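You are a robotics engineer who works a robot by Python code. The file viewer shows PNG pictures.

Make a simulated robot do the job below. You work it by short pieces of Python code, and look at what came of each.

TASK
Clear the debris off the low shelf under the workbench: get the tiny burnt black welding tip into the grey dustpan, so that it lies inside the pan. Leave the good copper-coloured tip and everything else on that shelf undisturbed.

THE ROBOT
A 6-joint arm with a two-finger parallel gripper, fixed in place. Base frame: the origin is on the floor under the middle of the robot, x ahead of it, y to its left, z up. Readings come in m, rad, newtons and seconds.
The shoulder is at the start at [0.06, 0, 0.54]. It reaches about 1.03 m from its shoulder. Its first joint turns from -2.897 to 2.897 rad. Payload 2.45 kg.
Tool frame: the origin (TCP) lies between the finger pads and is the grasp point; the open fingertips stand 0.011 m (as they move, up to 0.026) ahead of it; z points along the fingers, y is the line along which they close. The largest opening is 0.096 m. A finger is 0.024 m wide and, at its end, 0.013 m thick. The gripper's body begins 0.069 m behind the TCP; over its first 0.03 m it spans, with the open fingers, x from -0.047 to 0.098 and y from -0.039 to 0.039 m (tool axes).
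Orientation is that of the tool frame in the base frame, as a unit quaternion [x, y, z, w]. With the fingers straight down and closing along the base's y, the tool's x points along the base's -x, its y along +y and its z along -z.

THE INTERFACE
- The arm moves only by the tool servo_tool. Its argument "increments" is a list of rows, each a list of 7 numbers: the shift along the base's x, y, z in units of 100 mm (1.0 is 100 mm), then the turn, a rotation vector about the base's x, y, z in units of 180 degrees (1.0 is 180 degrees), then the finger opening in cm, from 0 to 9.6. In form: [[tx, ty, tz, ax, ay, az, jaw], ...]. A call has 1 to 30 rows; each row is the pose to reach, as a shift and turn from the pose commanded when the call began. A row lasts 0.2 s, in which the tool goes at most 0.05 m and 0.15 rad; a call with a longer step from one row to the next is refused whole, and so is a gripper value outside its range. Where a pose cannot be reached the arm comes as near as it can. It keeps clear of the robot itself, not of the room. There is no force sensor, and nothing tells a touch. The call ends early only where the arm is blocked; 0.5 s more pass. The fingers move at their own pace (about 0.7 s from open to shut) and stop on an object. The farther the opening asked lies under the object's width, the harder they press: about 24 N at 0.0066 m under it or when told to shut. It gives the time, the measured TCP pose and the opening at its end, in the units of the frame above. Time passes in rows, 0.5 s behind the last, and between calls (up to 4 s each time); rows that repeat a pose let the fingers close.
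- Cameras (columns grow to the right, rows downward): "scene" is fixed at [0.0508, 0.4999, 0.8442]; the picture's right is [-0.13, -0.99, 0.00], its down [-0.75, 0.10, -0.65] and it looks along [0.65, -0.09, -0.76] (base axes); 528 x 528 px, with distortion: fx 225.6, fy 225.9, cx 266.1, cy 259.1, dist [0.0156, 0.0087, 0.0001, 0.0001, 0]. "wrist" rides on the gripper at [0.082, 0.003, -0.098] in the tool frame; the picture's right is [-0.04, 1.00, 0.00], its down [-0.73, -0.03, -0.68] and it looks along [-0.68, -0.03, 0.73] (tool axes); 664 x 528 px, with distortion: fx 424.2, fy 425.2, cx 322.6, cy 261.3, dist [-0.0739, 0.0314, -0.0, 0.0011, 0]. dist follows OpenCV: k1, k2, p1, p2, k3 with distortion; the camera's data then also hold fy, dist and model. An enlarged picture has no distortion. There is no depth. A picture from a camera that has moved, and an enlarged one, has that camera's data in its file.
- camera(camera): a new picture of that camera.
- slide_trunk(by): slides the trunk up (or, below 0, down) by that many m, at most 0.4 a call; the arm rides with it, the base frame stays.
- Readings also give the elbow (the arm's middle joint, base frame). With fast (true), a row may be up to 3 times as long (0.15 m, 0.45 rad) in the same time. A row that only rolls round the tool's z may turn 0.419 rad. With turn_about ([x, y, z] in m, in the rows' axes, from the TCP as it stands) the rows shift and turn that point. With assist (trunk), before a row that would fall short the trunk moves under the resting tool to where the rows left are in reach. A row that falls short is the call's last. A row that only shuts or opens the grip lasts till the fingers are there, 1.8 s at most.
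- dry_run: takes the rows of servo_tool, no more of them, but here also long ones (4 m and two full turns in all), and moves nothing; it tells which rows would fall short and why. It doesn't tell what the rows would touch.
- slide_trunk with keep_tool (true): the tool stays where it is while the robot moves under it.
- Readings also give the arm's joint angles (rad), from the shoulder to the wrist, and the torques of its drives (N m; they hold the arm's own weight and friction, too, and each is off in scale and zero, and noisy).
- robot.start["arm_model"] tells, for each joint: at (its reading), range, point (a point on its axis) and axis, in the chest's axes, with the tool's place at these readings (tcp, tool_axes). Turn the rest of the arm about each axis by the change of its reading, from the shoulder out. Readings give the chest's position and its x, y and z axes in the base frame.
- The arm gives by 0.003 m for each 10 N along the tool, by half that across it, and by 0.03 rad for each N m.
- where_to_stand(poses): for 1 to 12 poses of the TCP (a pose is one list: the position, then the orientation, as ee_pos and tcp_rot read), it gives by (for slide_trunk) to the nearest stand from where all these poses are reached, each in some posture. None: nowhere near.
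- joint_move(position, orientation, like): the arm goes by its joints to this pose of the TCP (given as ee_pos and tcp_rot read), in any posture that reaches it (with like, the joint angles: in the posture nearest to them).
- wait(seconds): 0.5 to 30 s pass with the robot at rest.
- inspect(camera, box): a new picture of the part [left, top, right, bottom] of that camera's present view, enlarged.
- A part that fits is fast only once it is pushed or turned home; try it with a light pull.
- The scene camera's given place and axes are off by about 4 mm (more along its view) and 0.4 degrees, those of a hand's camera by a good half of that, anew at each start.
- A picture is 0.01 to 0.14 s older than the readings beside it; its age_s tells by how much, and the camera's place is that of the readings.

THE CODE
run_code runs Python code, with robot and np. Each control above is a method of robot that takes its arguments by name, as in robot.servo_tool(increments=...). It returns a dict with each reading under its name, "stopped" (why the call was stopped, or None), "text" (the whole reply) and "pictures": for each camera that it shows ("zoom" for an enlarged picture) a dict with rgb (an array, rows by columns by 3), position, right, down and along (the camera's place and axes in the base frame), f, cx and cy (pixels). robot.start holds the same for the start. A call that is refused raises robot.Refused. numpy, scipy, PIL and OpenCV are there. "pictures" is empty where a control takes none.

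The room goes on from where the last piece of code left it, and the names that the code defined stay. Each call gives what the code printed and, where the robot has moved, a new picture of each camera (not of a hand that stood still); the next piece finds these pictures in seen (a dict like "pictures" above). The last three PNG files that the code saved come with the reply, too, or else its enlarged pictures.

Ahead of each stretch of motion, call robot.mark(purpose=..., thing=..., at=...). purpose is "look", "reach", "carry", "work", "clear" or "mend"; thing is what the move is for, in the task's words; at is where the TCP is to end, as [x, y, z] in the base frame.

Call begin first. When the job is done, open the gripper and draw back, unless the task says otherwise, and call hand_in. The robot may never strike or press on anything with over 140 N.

Request:
begin()

```text
The code runs in /workdir/runs/start0.
clock: 0.0
ee_pos: [0.4719, 0.2453, 0.5694]
tcp_rot: [0.0, 1.0, 0.001, -0.001]
opening: 0.096
joint angles: [-0.536, 0.202, 0.0, 1.868, 0.0, 1.072, 0.536]
joint torques: [1.96, -18.77, -1.56, -14.15, -0.21, 0.09, 0.01]
elbow: [0.1647, 0.0629, 0.9386]
trunk travel left (down, up): [-0.075, 0.075]
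chest position: [-0.0009, 0.0, 0.5404]
chest axes: [[1.0, 0.0, -0.0001], [0.0, 1.0, -0.0002], [0.0001, 0.0002, 1.0]]
at 0 s; pictures: scene, wrist
```

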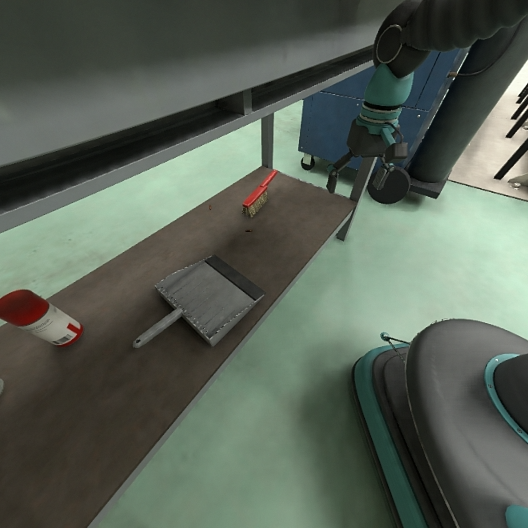

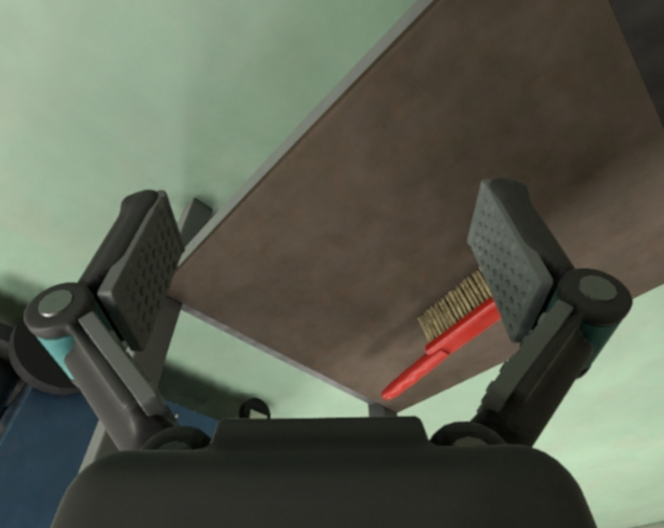

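```python
import pprint
s=robot.start
pprint.pprint({k:v for k,v in s.items() if k!='pictures'})
for k,p in s['pictures'].items():
    print(k,{a:b for a,b in p.items() if a!='rgb'})
r=robot.inspect(camera='scene',box=[180,150,380,350])
z1=r['pictures']['zoom']
print({a:b for a,b in z1.items() if a!='rgb'},z1['rgb'].shape)
r=robot.inspect(camera='scene',box=[195,170,283,258])
z2=r['pictures']['zoom']
r=robot.inspect(camera='scene',box=[125,235,275,385])
z3=r['pictures']['zoom']
```

```text
{'arm_model': {'at': [-0.53651, 0.20316, 0.0, 1.86698, 0.0, 1.07163, 0.53669],
               'axis': [[0.0001, 0.0002, -1.0],
                        [-0.5111, 0.8595, 0.0001],
                        [0.0, 0.0, 0.0],
                        [-0.5111, 0.8595, 0.0001],
                        [0.7546, 0.4488, -0.4786],
                        [-0.5112, 0.8595, 0.0001],
                        [0.0001, 0.0002, -1.0]],
               'point': [[0.06, -0.0001, -0.1749],
                         [0.06, -0.0001, 0.0001],
                         [0.0816, 0.0127, 0.1223],
                         [0.1658, 0.0628, 0.3995],
                         [0.275, 0.1277, 0.3758],
                         [0.472, 0.2449, 0.2508],
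                         [0.472, 0.2449, 0.1808]],
               'range': [[-2.86234, 2.86234],
                         [-1.46608, 2.05949],
                         [0.0, 0.0],
                         [0.03491, 2.56563],
                         [-2.86234, 2.86234],
                         [-2.00713, 2.00713],
                         [-3.00197, 3.00197]],
               'slides': [False, False, False, False, False, False, False],
               'tcp': [0.4721, 0.2449, 0.0292],
               'tool_axes': [[-1.0, 0.0001, -0.0001],
                             [0.0001, 1.0, 0.0002],
                             [0.0001, 0.0002, -1.0]]},
 'chest axes': [[1.0, 0.0, -0.0001],
                [0.0, 1.0, -0.0002],
                [0.0001, 0.0002, 1.0]],
 'chest position': [-0.0009, 0.0, 0.5404],
 'clock': 0.0,
 'ee_pos': [0.4719, 0.2453, 0.5694],
 'elbow': [0.1647, 0.0629, 0.9386],
 'joint angles': [-0.536, 0.202, 0.0, 1.868, 0.0, 1.072, 0.536],
 'joint torques': [1.96, -18.77, -1.56, -14.15, -0.21, 0.09, 0.01],
 'opening': 0.096,
 'stopped': None,
 'tcp_rot': [0.0, 1.0, 0.001, -0.001],
 'text': 'clock: 0.0\n'
         'ee_pos: [0.4719, 0.2453, 0.5694]\n'
         'tcp_rot: [0.0, 1.0, 0.001, -0.001]\n'
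         'opening: 0.096\n'
         'joint angles: [-0.536, 0.202, 0.0, 1.868, 0.0, 1.072, 0.536]\n'
         'joint torques: [1.96, -18.77, -1.56, -14.15, -0.21, 0.09, 0.01]\n'
         'elbow: [0.1647, 0.0629, 0.9386]\n'
         'trunk travel left (down, up): [-0.075, 0.075]\n'
         'chest position: [-0.0009, 0.0, 0.5404]\n'
         'chest axes: [[1.0, 0.0, -0.0001], [0.0, 1.0, -0.0002], [0.0001, '
         '0.0002, 1.0]]',
 'trunk travel left (down, up)': [-0.075, 0.075]}
scene {'position': array([0.0508, 0.4999, 0.8442]), 'right': array([-0.1335, -0.991 ,  0.    ]), 'down': array([-0.7506,  0.1011, -0.653 ]), 'along': array([ 0.6472, -0.0872, -0.7573]), 'f': 225.6, 'cx': 266.1, 'cy': 259.1, 'fy': 225.9, 'dist': array([0.0156, 0.0087, 0.0001, 0.0001, 0.    ]), 'model': 'radial', 'age_s': 0.091}
wrist {'position': array([0.391 , 0.2479, 0.6663]), 'right': array([ 3.930e-02,  9.992e-01, -9.000e-04]), 'down': array([ 0.7327, -0.0281,  0.68  ]), 'along': array([ 0.6794, -0.0273, -0.7333]), 'f': 424.2, 'cx': 322.6, 'cy': 261.3, 'fy': 425.2, 'dist': array([-0.0739,  0.0314, -0.    ,  0.0011,  0.    ]), 'model': 'radial', 'age_s': 0.033}
{'position': array([0.0508, 0.4999, 0.8442]), 'right': array([-0.1335, -0.991 ,  0.    ]), 'down': array([-0.7506,  0.1011, -0.653 ]), 'along': array([ 0.6472, -0.0872, -0.7573]), 'f': 597.8, 'cx': 227.4, 'cy': 287.8, 'age_s': 0.091} (528, 528, 3)
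at 0 s; pictures: 002_zoom.png, 003_zoom.png, 004_zoom.png
```

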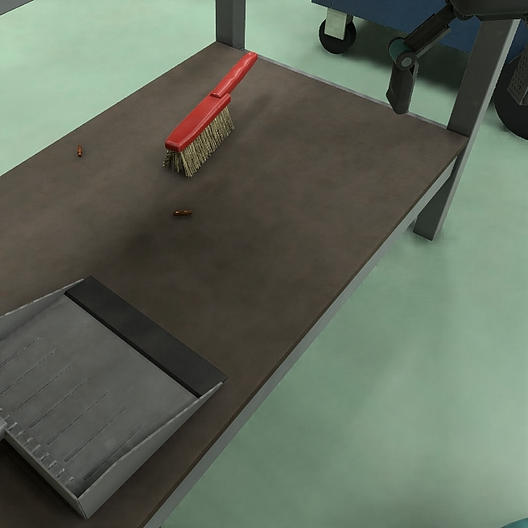

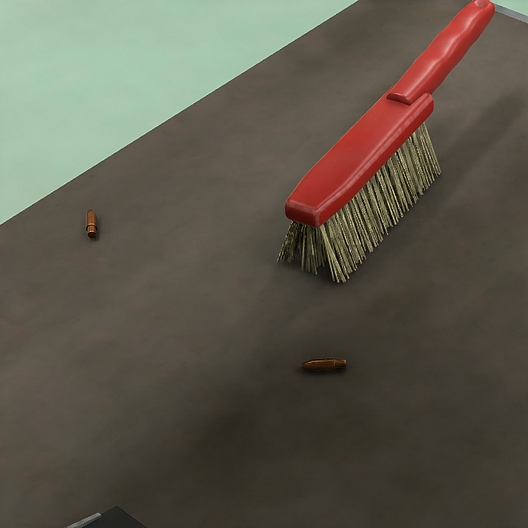

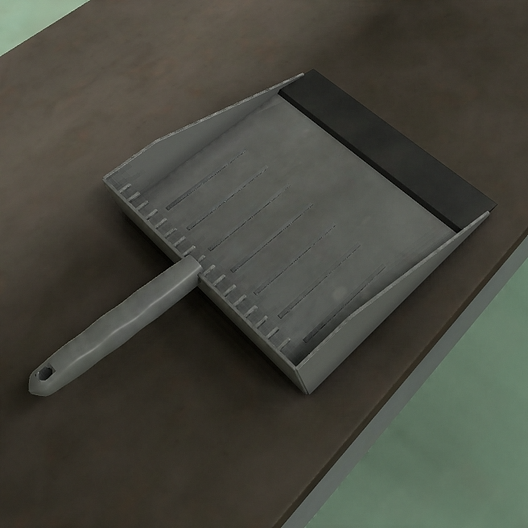

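```python
from PIL import Image
def save(rgb,name,sc=1,gain=1):
    a=np.clip(rgb.astype(float)*gain,0,255).astype(np.uint8)
    im=Image.fromarray(a)
    if sc!=1: im=im.resize((int(im.width*sc),int(im.height*sc)),Image.BICUBIC)
    im.save(name)
za=robot.inspect(camera='scene',box=[237,219,261,243])['pictures']['zoom']
zb=robot.inspect(camera='scene',box=[198,195,222,219])['pictures']['zoom']
save(np.hstack([za['rgb'],zb['rgb']]),'a.png',1,1.5)
zc=robot.inspect(camera='scene',box=[0,230,298,528])['pictures']['zoom']
save(zc['rgb'],'b.png',1.6,1.5)
zd=robot.inspect(camera='scene',box=[170,20,440,290])['pictures']['zoom']
save(zd['rgb'],'c.png',1.6,1.5)
```

```text
at 0 s; pictures: a.png, b.png, c.png
```

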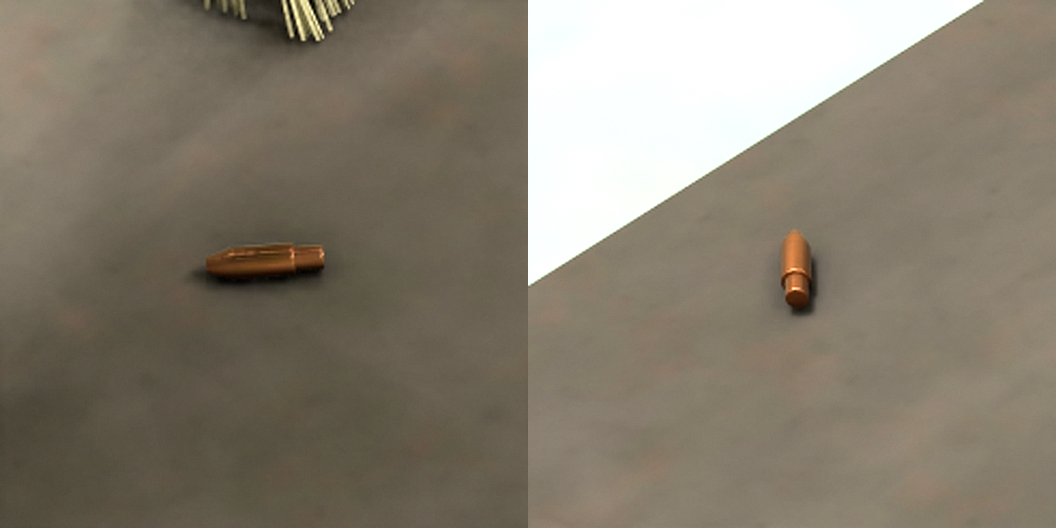

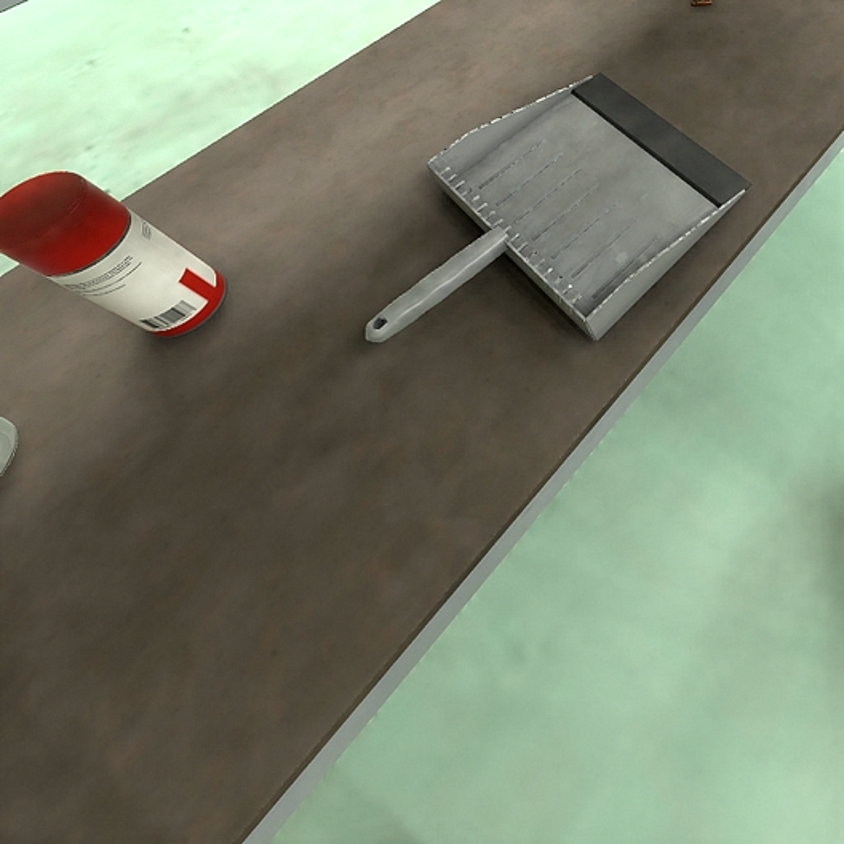

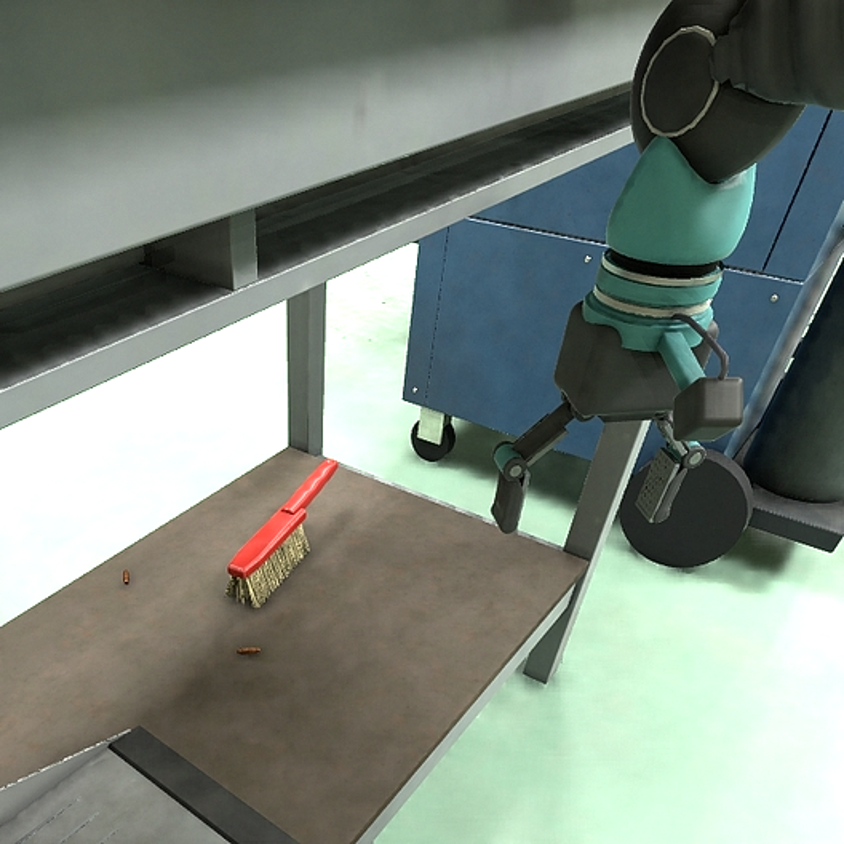

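```python
def zoom(cam,box): return robot.inspect(camera=cam,box=box)['pictures']['zoom']
t=[zoom('scene',b) for b in ([250,160,360,270],[160,160,270,270],[200,230,310,340],[80,210,190,320])]
save(np.vstack([np.hstack([t[1]['rgb'],t[0]['rgb']]),np.hstack([t[3]['rgb'],t[2]['rgb']])]),'a.png',1,1.6)
t=[zoom('scene',b) for b in ([0,260,130,390],[110,300,240,430],[0,390,138,528],[60,350,200,490])]
save(np.vstack([np.hstack([t[0]['rgb'],t[1]['rgb']]),np.hstack([t[2]['rgb'],t[3]['rgb']])]),'b.png',1,1.6)
w=zoom('wrist',[150,0,664,420])
save(w['rgb'],'c.png',1.6,1.5)
```

```text
at 0 s; pictures: a.png, b.png, c.png
```

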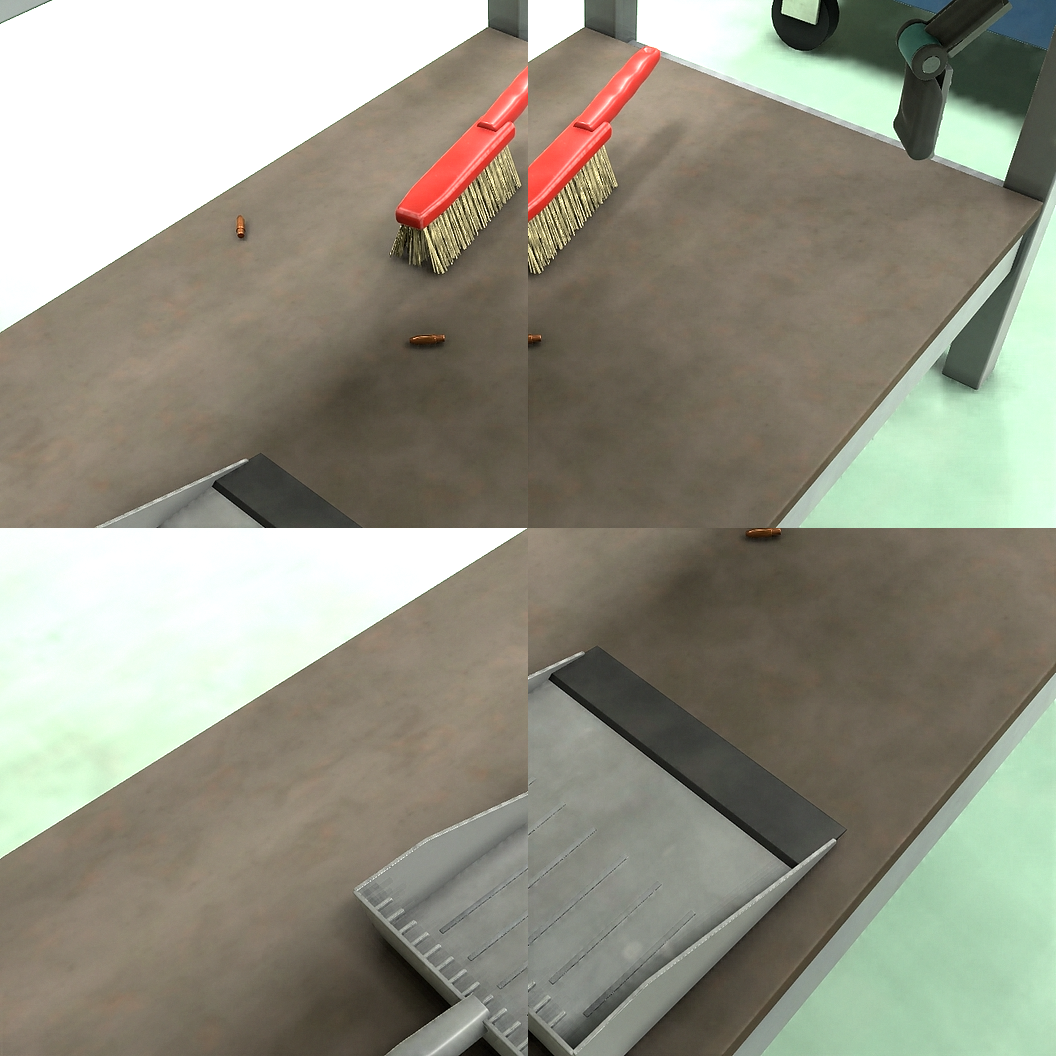

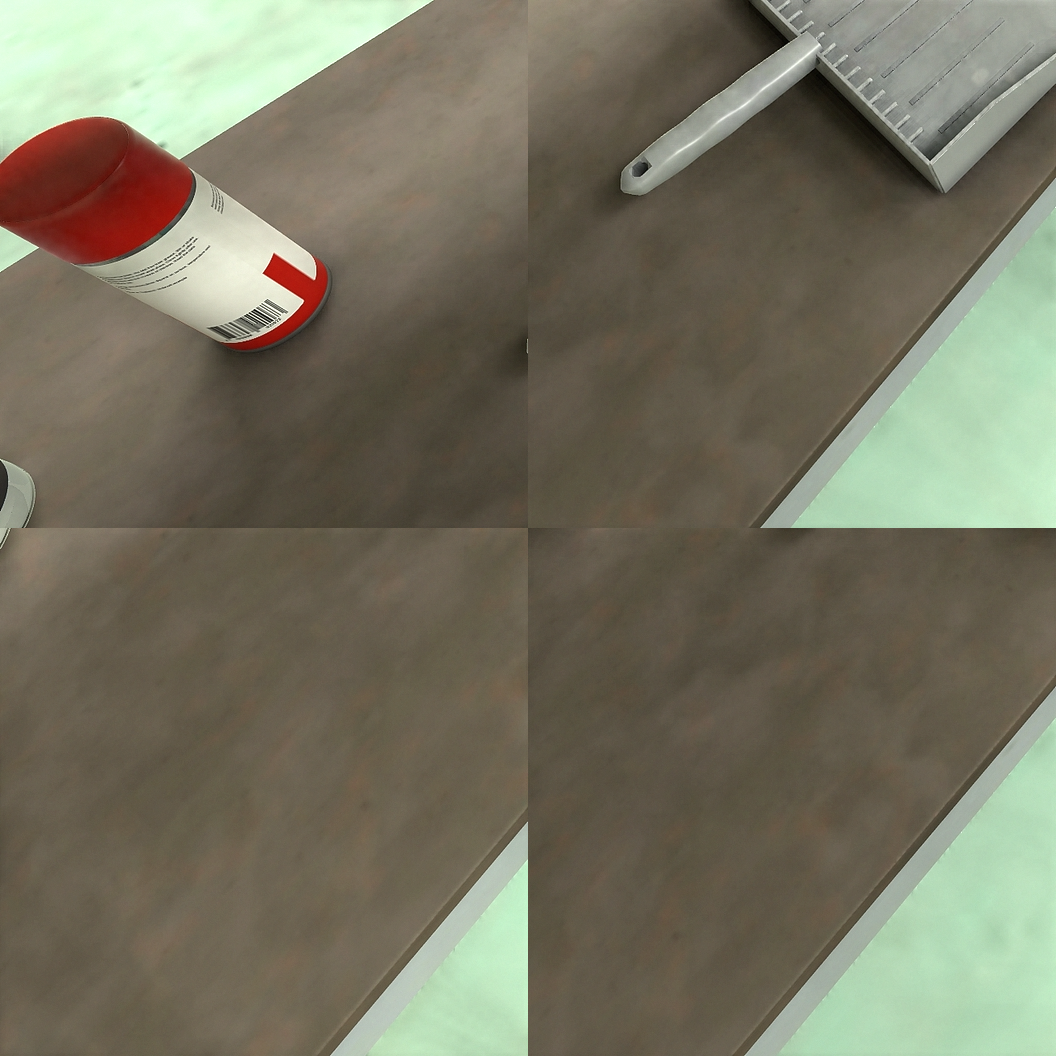

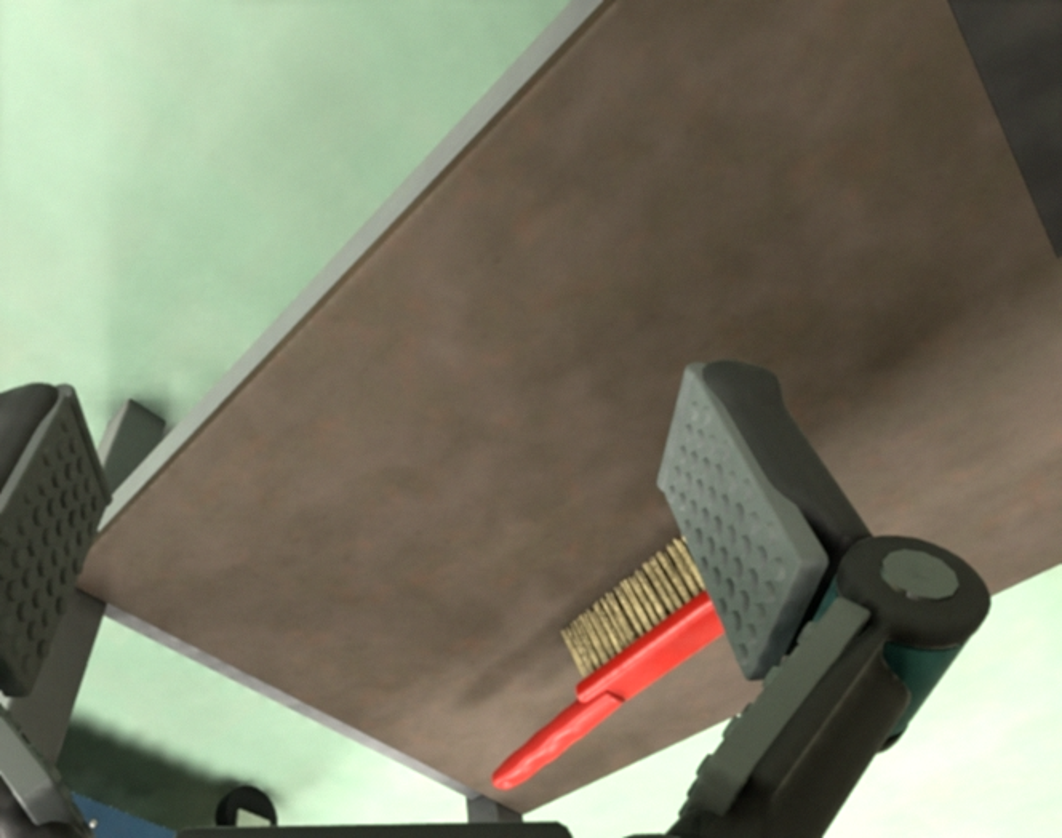

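```python
import cv2
from scipy.spatial.transform import Rotation as Rot
def ray(p,u,v):
    f=p['f'];fy=p.get('fy',f)
    if 'dist' in p and p['dist'] is not None:
        K=np.array([[f,0,p['cx']],[0,fy,p['cy']],[0,0,1]])
        x,y=cv2.undistortPointsIter(np.array([[[u,v]]],float),K,np.array(p['dist']),None,None,(3,100,1e-10))[0,0] if hasattr(cv2,'undistortPointsIter') else cv2.undistortPoints(np.array([[[u,v]]],float),K,np.array(p['dist']))[0,0]
    else: x=(u-p['cx'])/f;y=(v-p['cy'])/fy
    d=x*np.array(p['right'])+y*np.array(p['down'])+np.array(p['along'])
    return np.array(p['position']),d/np.linalg.norm(d)
def onz(p,u,v,z):
    o,d=ray(p,u,v);return o+d*(z-o[2])/d[2]
def tri(*obs):
    A=np.zeros((3,3));b=np.zeros(3);R=[]
    for p,u,v in obs:
        o,d=ray(p,u,v);M=np.eye(3)-np.outer(d,d);A+=M;b+=M@o;R.append((o,M))
    X=np.linalg.solve(A,b)
    return X,[float(np.linalg.norm(M@(X-o))) for o,M in R]
def proj(p,X):
    d=np.array(X)-p['position'];z=d@p['along'];x=d@p['right']/z;y=d@p['down']/z
    if 'dist' in p:
        k1,k2,p1,p2,k3=p['dist'];r2=x*x+y*y;s=1+k1*r2+k2*r2*r2+k3*r2**3
        x,y=x*s+2*p1*x*y+p2*(r2+2*x*x),y*s+p1*(r2+2*y*y)+2*p2*x*y
    return np.array([p['f']*x+p['cx'],p.get('fy',p['f'])*y+p['cy']])
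np.set_printoptions(precision=4,suppress=True)
S0=s['pictures']['scene'];W0=s['pictures']['wrist']
print(w['rgb'].shape)
print('corner FR',tri((z1,468,138),(w,77/1.6,582/1.6)))
print('brush end',tri((z1,253,55),(w,499/1.6,783/1.6)))
print('lip corner',tri((z1,91,276),(w,1057/1.6,257/1.6)))
print('leg foot',tri((z1,432,240),(w,131/1.6,400/1.6)))
for nm,z,pts in (('near',za,[(240,262),(260,265),(280,262),(310,258)]),('far',zb,[(268,260),(268,250),(269,295)])):
    for u,v in pts: print(nm,z['rgb'][v-3:v+4,u-3:u+4].reshape(-1,3).mean(0))
    print('bg',z['rgb'][200:230,300:340].reshape(-1,3).mean(0))
```

```text
(524, 664, 3)
corner FR (array([0.7756, 0.0301, 0.2972]), [0.004102354860890313, 0.004102354860890278])
brush end (array([1.0185, 0.3242, 0.319 ]), [0.003430623523192342, 0.003430623523192407])
lip corner (array([0.6014, 0.6079, 0.2481]), [0.003139243730876288, 0.003139243730876638])
leg foot (array([ 0.8167, -0.0022,  0.0285]), [0.0007376477710416563, 0.0007376477710416951])
near [61.1224 37.2245 18.2041]
near [74.9592 45.8367 19.9184]
near [82.6327 51.5102 23.1837]
near [83.     50.2041 26.2653]
bg [66.745  61.4442 51.0383]
far [129.7959  79.0816  43.0612]
far [131.8571  80.898   44.1224]
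far [51.7755 25.0816  8.6939]
bg [87.4733 81.0517 70.4583]
at 0 s; pictures: none, as the robot has not moved
```

```python
sa=zoom('scene',[325,180,385,240]); wa=zoom('wrist',[140,190,290,310])
sb=zoom('scene',[235,150,295,210]); wb=zoom('wrist',[350,320,500,440])
def pad(a,h,wd):
    o=np.zeros((h,wd,3),np.uint8);o[:a.shape[0],:a.shape[1]]=a;return o
save(np.hstack([pad(sa['rgb'],540,528),pad(wa['rgb'],540,664)]),'a.png',1,1.4)
save(np.hstack([pad(sb['rgb'],540,528),pad(wb['rgb'],540,664)]),'b.png',1,1.4)
print(sa['rgb'].shape,wa['rgb'].shape)
```

```text
(528, 528, 3) (524, 664, 3)
at 0 s; pictures: a.png, b.png
```

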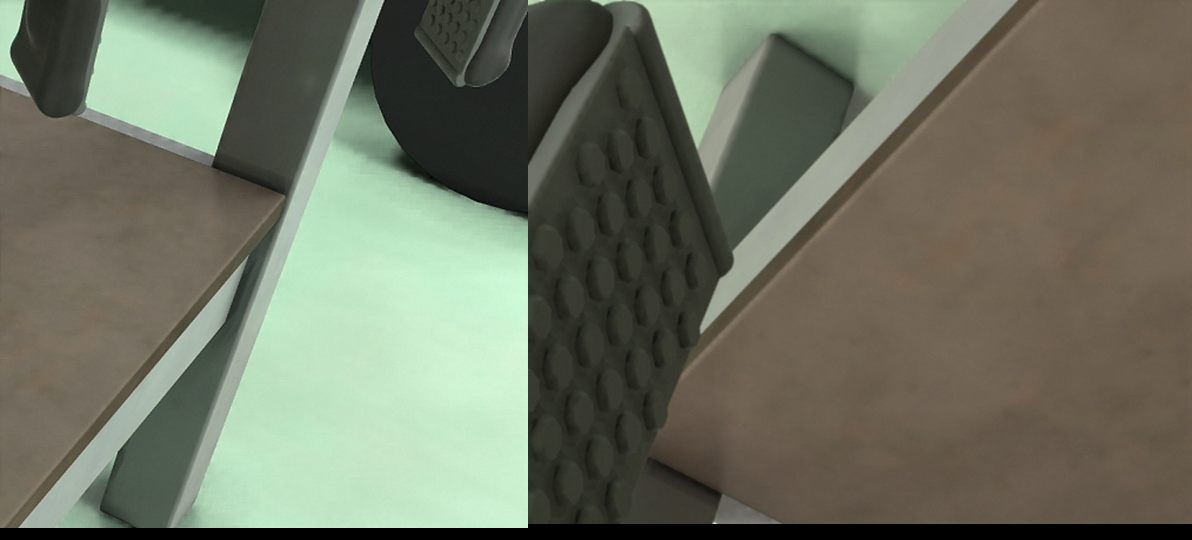

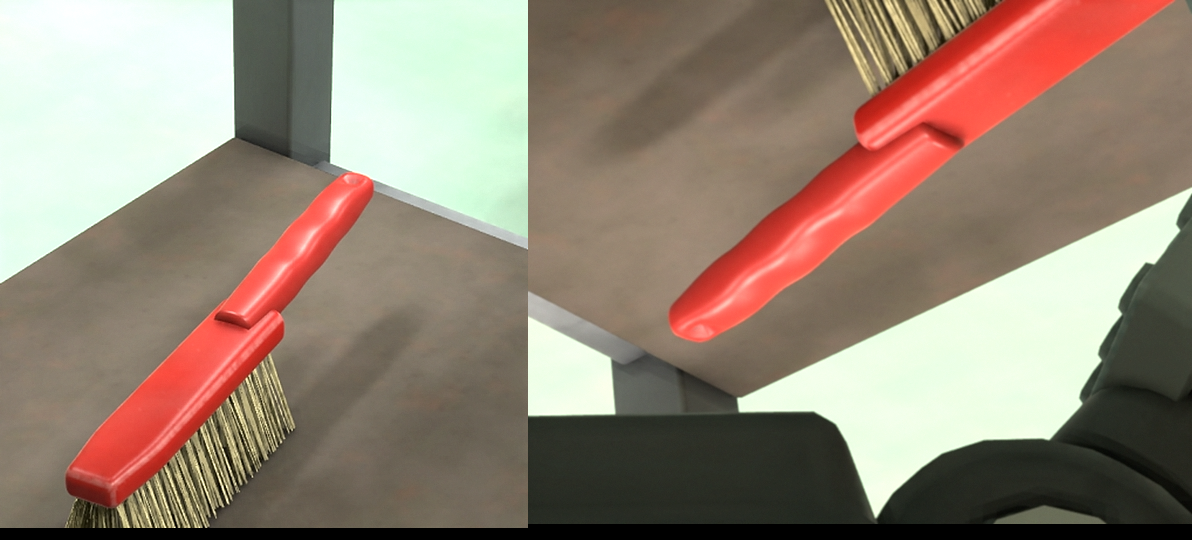

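```python
print('leg/shelf inner',tri((sa,213,168),(wa,722-528,494)))
print('leg foot inner',tri((sa,101,510),(wa,853-528,83)))
print('far corner',tri((sb,235,138),(wb,741-528,397)))
print('brush hole',tri((sb,352,180),(wb,699-528,331)))
print('brush step',tri((sb,248,324),(wb,924-528,123)))
# front edge: planes
def plane(p,a,b):
    o,d1=ray(p,*a);_,d2=ray(p,*b);n=np.cross(d1,d2);n/=np.linalg.norm(n);return n,n@o
n1,c1=plane(sa,(283,197),(4,526)); n2,c2=plane(wa,(1036-528,0),(683-528,380))
dd=np.cross(n1,n2);dd/=np.linalg.norm(dd);print(dd)
for x in (0.5,0.75):
    print(np.linalg.solve(np.array([n1,n2,[1,0,0]]),[c1,c2,x]))
for z in (0.24,0.26,0.28,0.3):
    print(z,'near tip',onz(za,265,262,z+.003),'far',onz(zb,268,268,z+.003),'edge',onz(sa,283,197,z),onz(S0,88,527,z))
```

```text
leg/shelf inner (array([0.8271, 0.0345, 0.2746]), [0.00036302567834753103, 0.0003630256783474838])
leg foot inner (array([0.8415, 0.0263, 0.0288]), [0.0003298494275061326, 0.00032984942750601595])
far corner (array([1.1973, 0.3684, 0.2561]), [0.004466871145970638, 0.004466871145970799])
brush hole (array([1.0127, 0.3287, 0.324 ]), [0.00385542208674577, 0.003855422086745817])
brush step (array([0.8967, 0.3971, 0.3159]), [0.0047313383726321585, 0.004731338372632233])
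[ 0.7201 -0.5026 -0.4783]
[0.5    0.2346 0.4413]
[0.75   0.0601 0.2752]
0.24 near tip [0.719  0.4777 0.243 ] far [0.894  0.6331 0.243 ] edge [ 0.8457 -0.0197  0.24  ] [0.0123 0.8108 0.24  ]
0.26 near tip [0.6967 0.4785 0.263 ] far [0.8659 0.6286 0.263 ] edge [ 0.8194 -0.0025  0.26  ] [0.0135 0.8005 0.26  ]
0.28 near tip [0.6745 0.4792 0.283 ] far [0.8379 0.6242 0.283 ] edge [0.793  0.0147 0.28  ] [0.0148 0.7902 0.28  ]
0.3 near tip [0.6523 0.4799 0.303 ] far [0.8098 0.6198 0.303 ] edge [0.7667 0.0319 0.3   ] [0.0161 0.7799 0.3   ]
at 0 s; pictures: none, as the robot has not moved
```

```python
big=zoom('scene',[0,0,528,528]); save(S0['rgb'],'a.png',2,1.5)
zt=zoom('scene',[200,0,440,240]); save(zt['rgb'],'b.png',2,1.6)
def onplane(p,u,v,n,c):
    o,d=ray(p,u,v);return o+d*(c-n@o)/(n@d)
N=np.array([1,1,0])/2**.5
for c in (0.56,0.577,0.6,0.65):
  print(c)
  for uv in [(0,231),(130,174),(245,124),(370,66),(0,213),(0,166),(245,90),(372,46)]:
    print('  ',uv,onplane(S0,*uv,N,c))
```

```text
0.56
   (0, 231) [0.1626 0.6293 0.7589]
   (130, 174) [0.2156 0.5764 0.7601]
   (245, 124) [0.3047 0.4872 0.7594]
   (370, 66) [0.5422 0.2497 0.759 ]
   (0, 213) [0.1669 0.6251 0.7672]
   (0, 166) [0.1772 0.6148 0.7867]
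   (245, 90) [0.3069 0.4851 0.7865]
   (372, 46) [0.5298 0.2622 0.7853]
0.577
   (0, 231) [0.1738 0.6422 0.7504]
   (130, 174) [0.232  0.584  0.7518]
   (245, 124) [0.33   0.486  0.7509]
   (370, 66) [0.5912 0.2248 0.7506]
   (0, 213) [0.1785 0.6375 0.7595]
   (0, 166) [0.1898 0.6262 0.781 ]
   (245, 90) [0.3324 0.4836 0.7807]
   (372, 46) [0.5775 0.2385 0.7795]
0.6
   (0, 231) [0.1888 0.6597 0.7389]
   (130, 174) [0.2542 0.5943 0.7404]
   (245, 124) [0.3643 0.4843 0.7395]
   (370, 66) [0.6574 0.1911 0.7391]
   (0, 213) [0.1941 0.6544 0.7491]
   (0, 166) [0.2068 0.6417 0.7732]
   (245, 90) [0.3669 0.4816 0.773 ]
   (372, 46) [0.6421 0.2064 0.7715]
0.65
   (0, 231) [0.2216 0.6976 0.7139]
   (130, 174) [0.3025 0.6167 0.7158]
   (245, 124) [0.4387 0.4805 0.7146]
   (370, 66) [0.8015 0.1178 0.7141]
   (0, 213) [0.2281 0.6911 0.7265]
   (0, 166) [0.2438 0.6754 0.7564]
   (245, 90) [0.442  0.4773 0.756 ]
   (372, 46) [0.7825 0.1368 0.7543]
at 0 s; pictures: a.png, b.png
```

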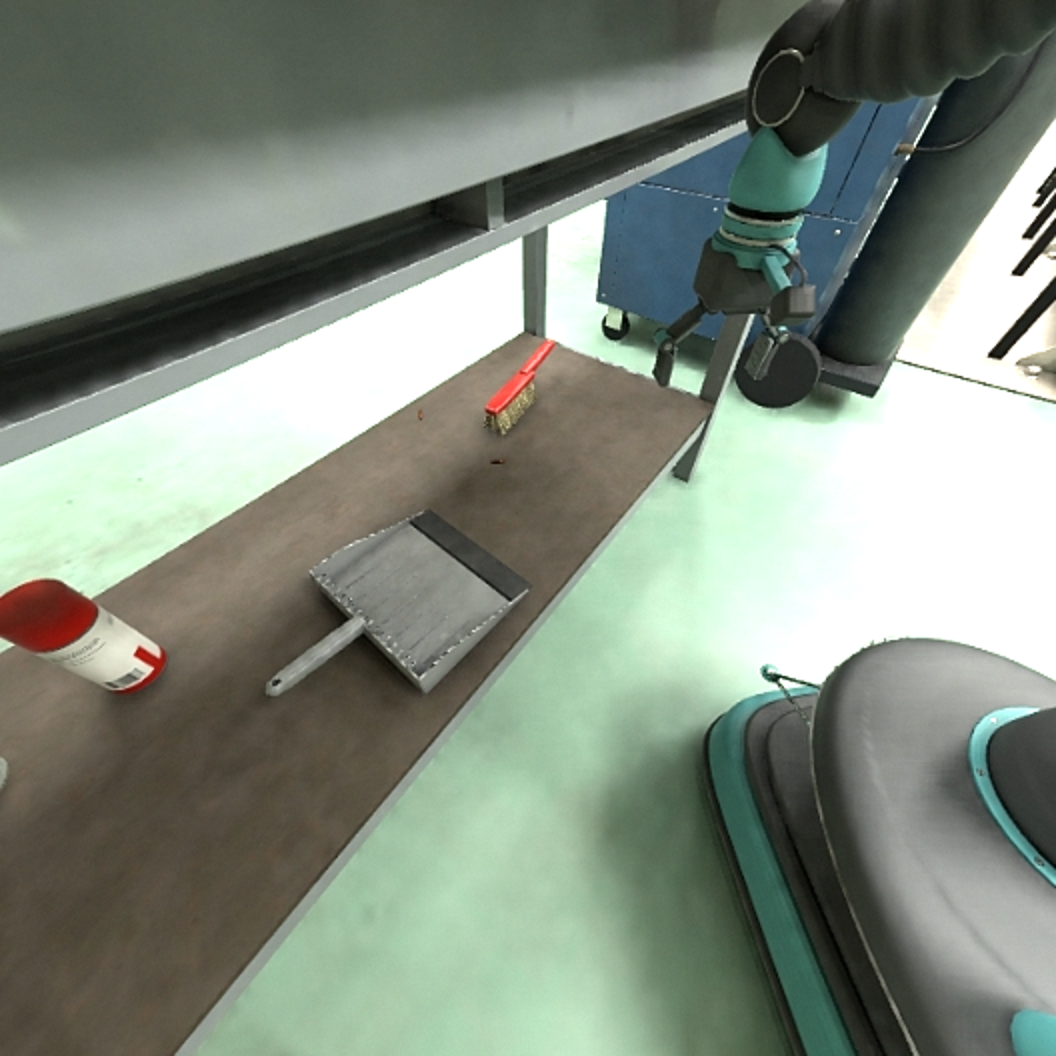

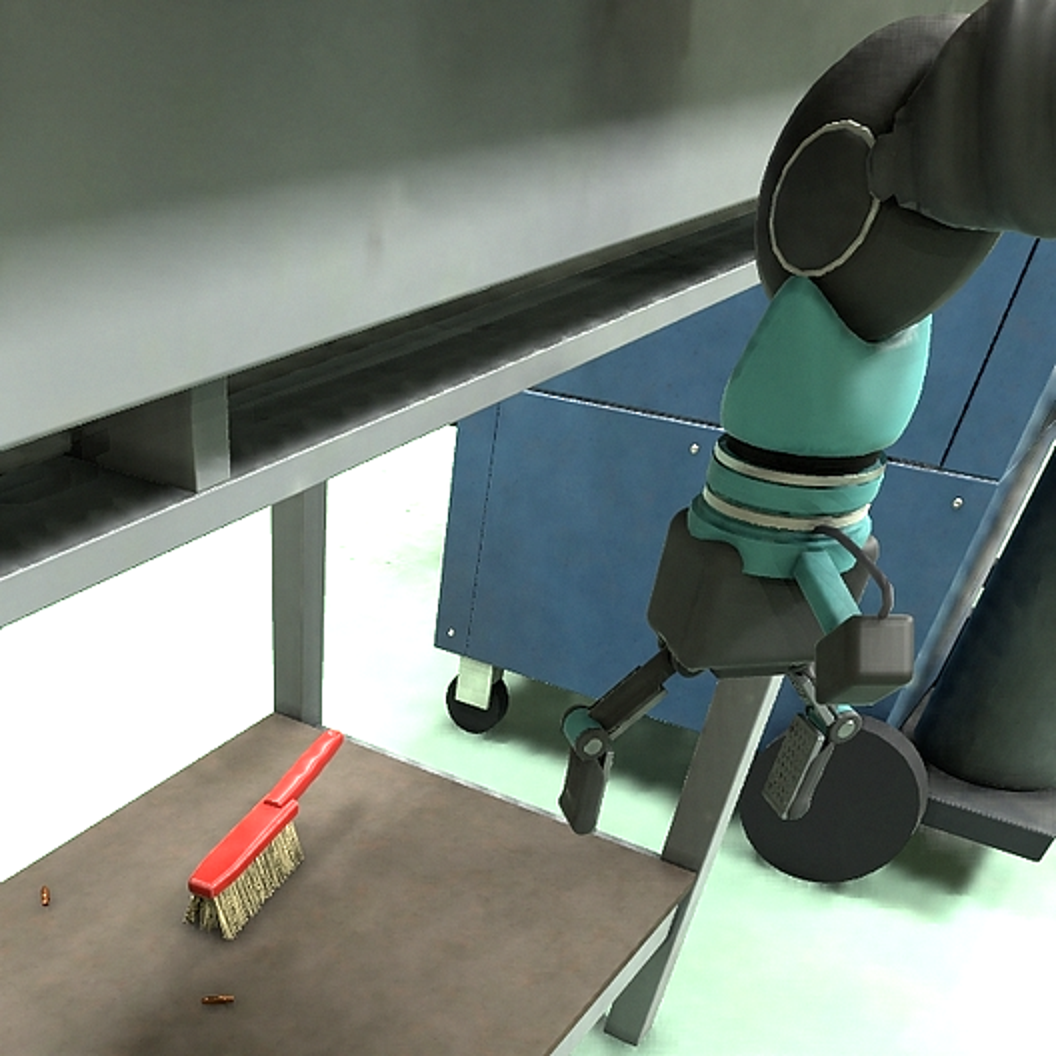

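```python
am=s['arm_model']
AX=np.array(am['axis']);PT=np.array(am['point']);Q0=np.array(am['at']);RG=np.array(am['range'])
T0=np.array(am['tcp']);R0=np.array(am['tool_axes']).T
def fk(q,chest=np.array([-0.0009,0,0.5404])):
    R=np.eye(3);t=np.zeros(3);pts=[]
    for i in range(7):
        pts.append(R@PT[i]+t+chest)
        if np.linalg.norm(AX[i])<.5: continue
        Ri=Rot.from_rotvec(AX[i]/np.linalg.norm(AX[i])*(q[i]-Q0[i])).as_matrix()
        t=t+R@(PT[i]-Ri@PT[i]);R=R@Ri
    return R@T0+t+chest,R@R0,np.array(pts)
from scipy.optimize import least_squares
idx=[0,1,3,4,5,6]
def ik(p,R,q0,chest=np.array([-0.0009,0,0.5404])):
    def f(x):
        q=np.zeros(7);q[idx]=x;pp,RR,_=fk(q,chest)
        return np.r_[pp-p,0.3*Rot.from_matrix(RR@R.T).as_rotvec()]
    r=least_squares(f,np.array(q0)[idx],bounds=(RG[idx,0],RG[idx,1]));q=np.zeros(7);q[idx]=r.x
    return q,np.linalg.norm(r.fun)
def clear(pts,c0=0.56,z0=0.745):
    m=9
    for a,b in ((pts[3],pts[5]),(pts[1],pts[3])):
        for t in np.linspace(0,1,30):
            X=a+(b-a)*t;dc=c0-X@N;dz=z0-X[2]
            m=min(m,np.hypot(max(dc,0),max(dz,0)))
    return m
zs=0.26
e1=onz(za,205,267,zs+.003);e2=onz(za,324,257,zs+.003)
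print('tip ends',e1,e2,np.linalg.norm(e1-e2),np.degrees(np.arctan2(*(e1-e2)[[1,0]])))
for nm,uv,h in (('lipfar',(314,69),0),('lipnear',(497,204),0),('backnear bottom',(308,393),0),('backnear top',(296,367),.04),('backfar top',(104,179),.04),('handle end',(35,385),.05)):
    print(nm,onz(z3,*uv,zs+h))
def Rtool(az,tilt):
    # az: direction (deg) of the tool's x (camera side) and of the lean
    a=np.radians(az);t=np.radians(tilt);u=np.array([np.cos(a),np.sin(a),0]);up=np.array([0,0,1.])
    z=u*np.sin(t)-up*np.cos(t);x=u*np.cos(t)+up*np.sin(t)
    return np.column_stack([x,np.cross(z,x),z])
for dz in (0,-0.07):
  ch=np.array([-0.0009,0,0.5404+dz])
  for tilt in (10,15,20,25):
    for P in ([0.697,0.47,0.286],[0.68,0.45,0.36],[0.42,0.6,0.30]):
        q,e=ik(np.array(P),Rtool(80,tilt),[-0.6,1,0,0.8,0,1.2,2.2],ch)
        print(dz,tilt,P,q.round(2),round(e,4),round(clear(fk(q,ch)[2]),3))
```

```text
tip ends [0.6969 0.4926 0.263 ] [0.6966 0.4645 0.263 ] 0.028157598992245503 89.46009842503011
lipfar [0.5949 0.6072 0.26  ]
lipnear [0.417  0.4498 0.26  ]
backnear bottom [0.2764 0.6071 0.26  ]
backnear top [0.28   0.6083 0.3   ]
backfar top [0.4585 0.7681 0.3   ]
handle end [0.2868 0.7785 0.31  ]
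0 10 [0.697, 0.47, 0.286] [-0.6   1.23  0.    0.82  0.15  0.98  2.27] 0.0 0.139
0 10 [0.68, 0.45, 0.36] [-0.59  1.04  0.    1.    0.15  0.99  2.26] 0.0 0.08
0 10 [0.42, 0.6, 0.3] [-1.01  0.94  0.    1.39  0.11  0.65  2.67] 0.0 0.097
0 15 [0.697, 0.47, 0.286] [-0.58  1.19  0.    0.92  0.25  0.87  2.18] 0.0 0.13
0 15 [0.68, 0.45, 0.36] [-0.57  1.01  0.    1.08  0.25  0.89  2.18] 0.0 0.078
0 15 [0.42, 0.6, 0.3] [-1.    0.91  0.    1.47  0.2   0.53  2.58] 0.0 0.099
0 20 [0.697, 0.47, 0.286] [-0.56  1.16  0.    1.    0.37  0.78  2.08] 0.0 0.126
0 20 [0.68, 0.45, 0.36] [-0.55  0.98  0.    1.15  0.36  0.81  2.07] 0.0 0.078
0 20 [0.42, 0.6, 0.3] [-0.99  0.89  0.    1.54  0.34  0.42  2.44] 0.0 0.103
0 25 [0.697, 0.47, 0.286] [-0.55  1.13  0.    1.07  0.51  0.71  1.94] 0.0 0.125
0 25 [0.68, 0.45, 0.36] [-0.53  0.96  0.    1.21  0.5   0.74  1.95] 0.0 0.081
0 25 [0.42, 0.6, 0.3] [-0.97  0.87  0.    1.6   0.59  0.32  2.19] 0.0 0.108
-0.07 10 [0.697, 0.47, 0.286] [-0.6   1.13  0.    0.82  0.14  1.07  2.29] 0.0 0.166
-0.07 10 [0.68, 0.45, 0.36] [-0.59  0.97  0.    0.95  0.14  1.1   2.28] 0.0 0.11
-0.07 10 [0.42, 0.6, 0.3] [-1.01  0.84  0.    1.39  0.1   0.76  2.69] 0.0 0.123
-0.07 15 [0.697, 0.47, 0.286] [-0.58  1.09  0.    0.92  0.23  0.96  2.21] 0.0 0.158
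-0.07 15 [0.68, 0.45, 0.36] [-0.57  0.93  0.    1.04  0.23  1.    2.21] 0.0 0.106
-0.07 15 [0.42, 0.6, 0.3] [-1.    0.8   0.    1.47  0.17  0.64  2.62] 0.0 0.125
-0.07 20 [0.697, 0.47, 0.286] [-0.56  1.06  0.    1.    0.34  0.87  2.12] 0.0 0.153
-0.07 20 [0.68, 0.45, 0.36] [-0.55  0.9   0.    1.12  0.33  0.91  2.12] 0.0 0.105
-0.07 20 [0.42, 0.6, 0.3] [-0.99  0.78  0.    1.54  0.28  0.52  2.51] 0.0 0.129
-0.07 25 [0.697, 0.47, 0.286] [-0.55  1.03  0.    1.08  0.46  0.79  2.  ] 0.0 0.151
-0.07 25 [0.68, 0.45, 0.36] [-0.53  0.88  0.    1.19  0.45  0.84  2.02] 0.0 0.107
-0.07 25 [0.42, 0.6, 0.3] [-0.97  0.76  0.    1.6   0.44  0.42  2.35] 0.0 0.134
at 0 s; pictures: none, as the robot has not moved
```

```python
from scipy.interpolate import CubicSpline, PchipInterpolator
def Ryaw(deg): return Rot.from_euler('z',deg,degrees=True).as_matrix()@np.diag([-1.,1,-1])
def campose(P,R):
    p=dict(W0);p.pop('rgb')
    p['position']=P+R@CP;p['right']=R@CR[:,0];p['down']=R@CR[:,1];p['along']=R@CR[:,2];return p
Rs=Rot.from_quat(s['tcp_rot']).as_matrix()
CP=Rs.T@(W0['position']-np.array(s['ee_pos']));CR=Rs.T@np.column_stack([W0['right'],W0['down'],W0['along']])
def path(wps,step=0.032,rstep=6.5,nmin=3):
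    # wps: rows of x,y,z,yaw,jaw(cm); eased in and out
    W=np.array(wps,float)
    d=np.maximum(np.linalg.norm(np.diff(W[:,:3],axis=0),axis=1)/step,np.abs(np.diff(W[:,3]))/rstep)
    u=np.r_[0,np.cumsum(np.maximum(d,1e-3))];n=max(nmin,int(np.ceil(u[-1]*1.25)))
    t=np.linspace(0,1,n+1)[1:];e=0.5*t+0.5*(3*t*t-2*t**3)
    return PchipInterpolator(u,W)(e*u[-1])
ch=np.array([-0.0009,0,0.4704])
near=np.array([0.697,0.478,0.263]);far=np.array([0.866,0.629,0.263])
pp=path([[0.4719,0.2453,0.4994,0,9.6],[0.495,0.27,0.43,18,7],[0.59,0.365,0.385,50,4.0]])
q=np.array(s['joint angles'])
for r_ in pp:
    q,e=ik(r_[:3],Ryaw(r_[3]),q,ch);print(r_,q.round(2),round(e,4),round(clear(fk(q,ch)[2]),3))
c=campose(pp[-1,:3],Ryaw(pp[-1,3]));print(proj(c,near),proj(c,far),proj(c,pp[-1,:3]))
for P,yw in (([0.697,0.478,0.35],90),([0.697,0.478,0.286],90),([0.72,0.478,0.266],90),([0.42,0.63,0.36],130),([0.42,0.63,0.3],130)):
    q,e=ik(np.array(P),Ryaw(yw),q,ch);print(P,q.round(2),round(e,4),round(clear(fk(q,ch)[2]),3))
```

```text
[0.4745 0.2482 0.4844 3.2    9.085 ] [-0.54  0.23  0.    1.88 -0.    1.04  0.48] 0.0 0.063
[0.4793 0.2535 0.4647 7.6    8.4032] [-0.54  0.26  0.    1.88 -0.    1.    0.41] 0.0 0.072
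[ 0.4867  0.2612  0.4443 12.9     7.6433] [-0.55  0.31  0.    1.88 -0.    0.96  0.32] 0.0 0.084
[ 0.4964  0.2715  0.4283 18.8     6.9074] [-0.56  0.36  0.    1.85 -0.    0.93  0.23] 0.0 0.09
[ 0.5092  0.2846  0.4153 25.      6.2098] [-0.56  0.41  0.    1.81 -0.    0.92  0.13] 0.0 0.091
[ 0.5251  0.3007  0.4035 31.2     5.5573] [-0.57  0.47  0.    1.75 -0.    0.93  0.03] 0.0 0.09
[ 0.5429  0.3184  0.3944 37.1     4.9912] [-0.58  0.53  0.    1.67 -0.    0.94 -0.07] 0.0 0.086
[ 0.561   0.3363  0.3884 42.4     4.5385] [-0.59  0.59  0.    1.58 -0.    0.97 -0.15] 0.0 0.082
[ 0.5773  0.3525  0.3856 46.8     4.2095] [-0.6   0.64  0.    1.49 -0.    1.   -0.22] 0.0 0.079
[ 0.59   0.365  0.385 50.     4.   ] [-0.6   0.68  0.    1.42 -0.    1.04 -0.27] 0.0 0.077
[319.6924 293.2575] [299.9277 428.6289] [324.8504 239.2384]
[0.697, 0.478, 0.35] [-0.64  1.32  0.    0.27 -0.    1.56 -0.93] 0.0 0.173
[0.697, 0.478, 0.286] [-0.64  1.31  0.    0.44 -0.    1.39 -0.93] 0.0 0.215
[0.72, 0.478, 0.266] [-0.63  1.45  0.    0.2  -0.    1.47 -0.94] 0.0095 0.258
[0.42, 0.63, 0.36] [-1.05  0.92  0.    1.04 -0.    1.18 -1.22] 0.0 0.103
[0.42, 0.63, 0.3] [-1.05  0.98  0.    1.08 -0.    1.08 -1.22] 0.0 0.135
at 0 s; pictures: none, as the robot has not moved
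```

```python
def Ryt(yaw,tilt):  # lean: fingers point away from the camera side
    return Ryaw(yaw)@Rot.from_euler('y',-tilt,degrees=True).as_matrix()
print(Ryt(50,10)[:,2])
def rows_for(pp):
    # pp rows: x,y,z,yaw,jaw,tilt
    out=[]
    for r_ in pp:
        out.append([*((r_[:3]-CMD['p'])*10),*(Rot.from_matrix(Ryt(r_[3],r_[5])@CMD['R'].T).as_rotvec()/np.pi),float(np.clip(r_[4],0,9.6))])
    return [[float(v) for v in o] for o in out]
def check(pp,q,ch):
    for r_ in pp:
        q,e=ik(r_[:3],Ryt(r_[3],r_[5]),q,ch);print(r_.round(3),q.round(2),round(e,4),round(clear(fk(q,ch)[2]),3))
def go(pp):
    global last
    r=robot.servo_tool(increments=rows_for(pp));last=r
    CMD['p']=pp[-1,:3].copy();CMD['R']=Ryt(pp[-1,3],pp[-1,5]);CMD['w']=pp[-1].copy()
    print(r['text']);return r
pp=path([[0.4719,0.2453,0.4994,0,9.6,0],[0.495,0.27,0.43,18,7,4],[0.59,0.365,0.385,50,4.0,10]])
c=campose(pp[-1,:3],Ryt(50,10));print(proj(c,near),proj(c,far))
assert Ryt(50,10)[0,2]>0
robot.mark(purpose='reach',thing='burnt black welding tip',at=[0.59,0.365,0.385])
r=robot.slide_trunk(by=-0.07);print(r['text'])
CMD={'p':np.array(r['ee_pos']),'R':Ryaw(0)}
if r['stopped'] is None and abs(r['ee_pos'][2]-0.4994)<0.006:
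    r=go(pp)
```

```text
[ 0.1116  0.133  -0.9848]
[318.5909 247.9424] [300.2958 366.9192]
clock: 1.5
ee_pos: [0.4729, 0.2444, 0.5004]
tcp_rot: [0.0, 1.0, 0.001, -0.001]
opening: 0.096
joint angles: [-0.538, 0.202, 0.0, 1.866, 0.0, 1.073, 0.538]
joint torques: [2.32, -18.33, -1.44, -14.05, -0.23, -0.05, -0.09]
elbow: [0.1683, 0.064, 0.8721]
trunk travel left (down, up): [-0.005, 0.145]
chest position: [-0.0005, -0.0004, 0.4714]
chest axes: [[1.0, 0.0, -0.0001], [0.0, 1.0, -0.0002], [0.0001, 0.0002, 1.0]]
clock: 4.7
ee_pos: [0.588, 0.3655, 0.385]
tcp_rot: [-0.422, 0.903, 0.037, 0.077]
opening: 0.0405
joint angles: [-0.588, 0.602, 0.0, 1.58, 0.072, 0.798, -0.333]
joint torques: [1.72, -28.63, -1.78, -14.0, -0.18, -0.27, 0.0]
elbow: [0.2825, 0.149, 0.7916]
joints allow a turn about the tool's z of: [3.316, -2.618]
trunk travel left (down, up): [-0.005, 0.145]
chest position: [-0.0005, -0.0003, 0.4714]
chest axes: [[1.0, 0.0, -0.0001], [0.0, 1.0, -0.0003], [0.0001, 0.0003, 1.0]]
at 5 s; pictures: scene, wrist
```

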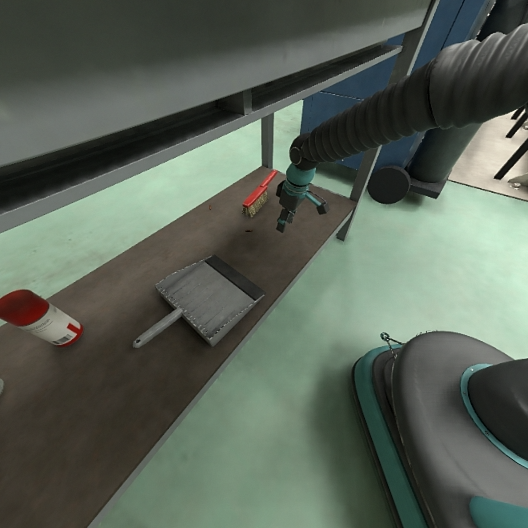

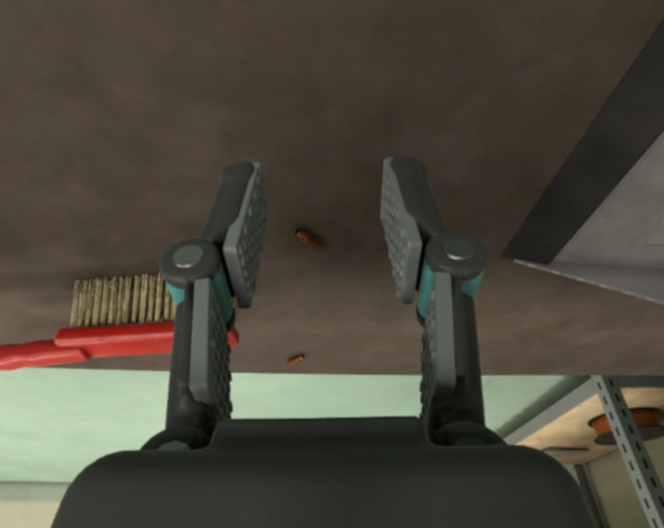

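```python
W1=seen['wrist']
w1a=zoom('wrist',[278,215,338,263]);w1b=zoom('wrist',[266,335,326,383])
save(np.hstack([w1a['rgb'],w1b['rgb']]),'a.png',1,1.0)
w1c=zoom('wrist',[0,180,332,444]);save(w1c['rgb'],'b.png',1.5,1.3)
w1d=zoom('wrist',[332,140,664,404]);save(w1d['rgb'],'c.png',1.5,1.3)
```

```text
at 5 s; pictures: a.png, b.png, c.png
```

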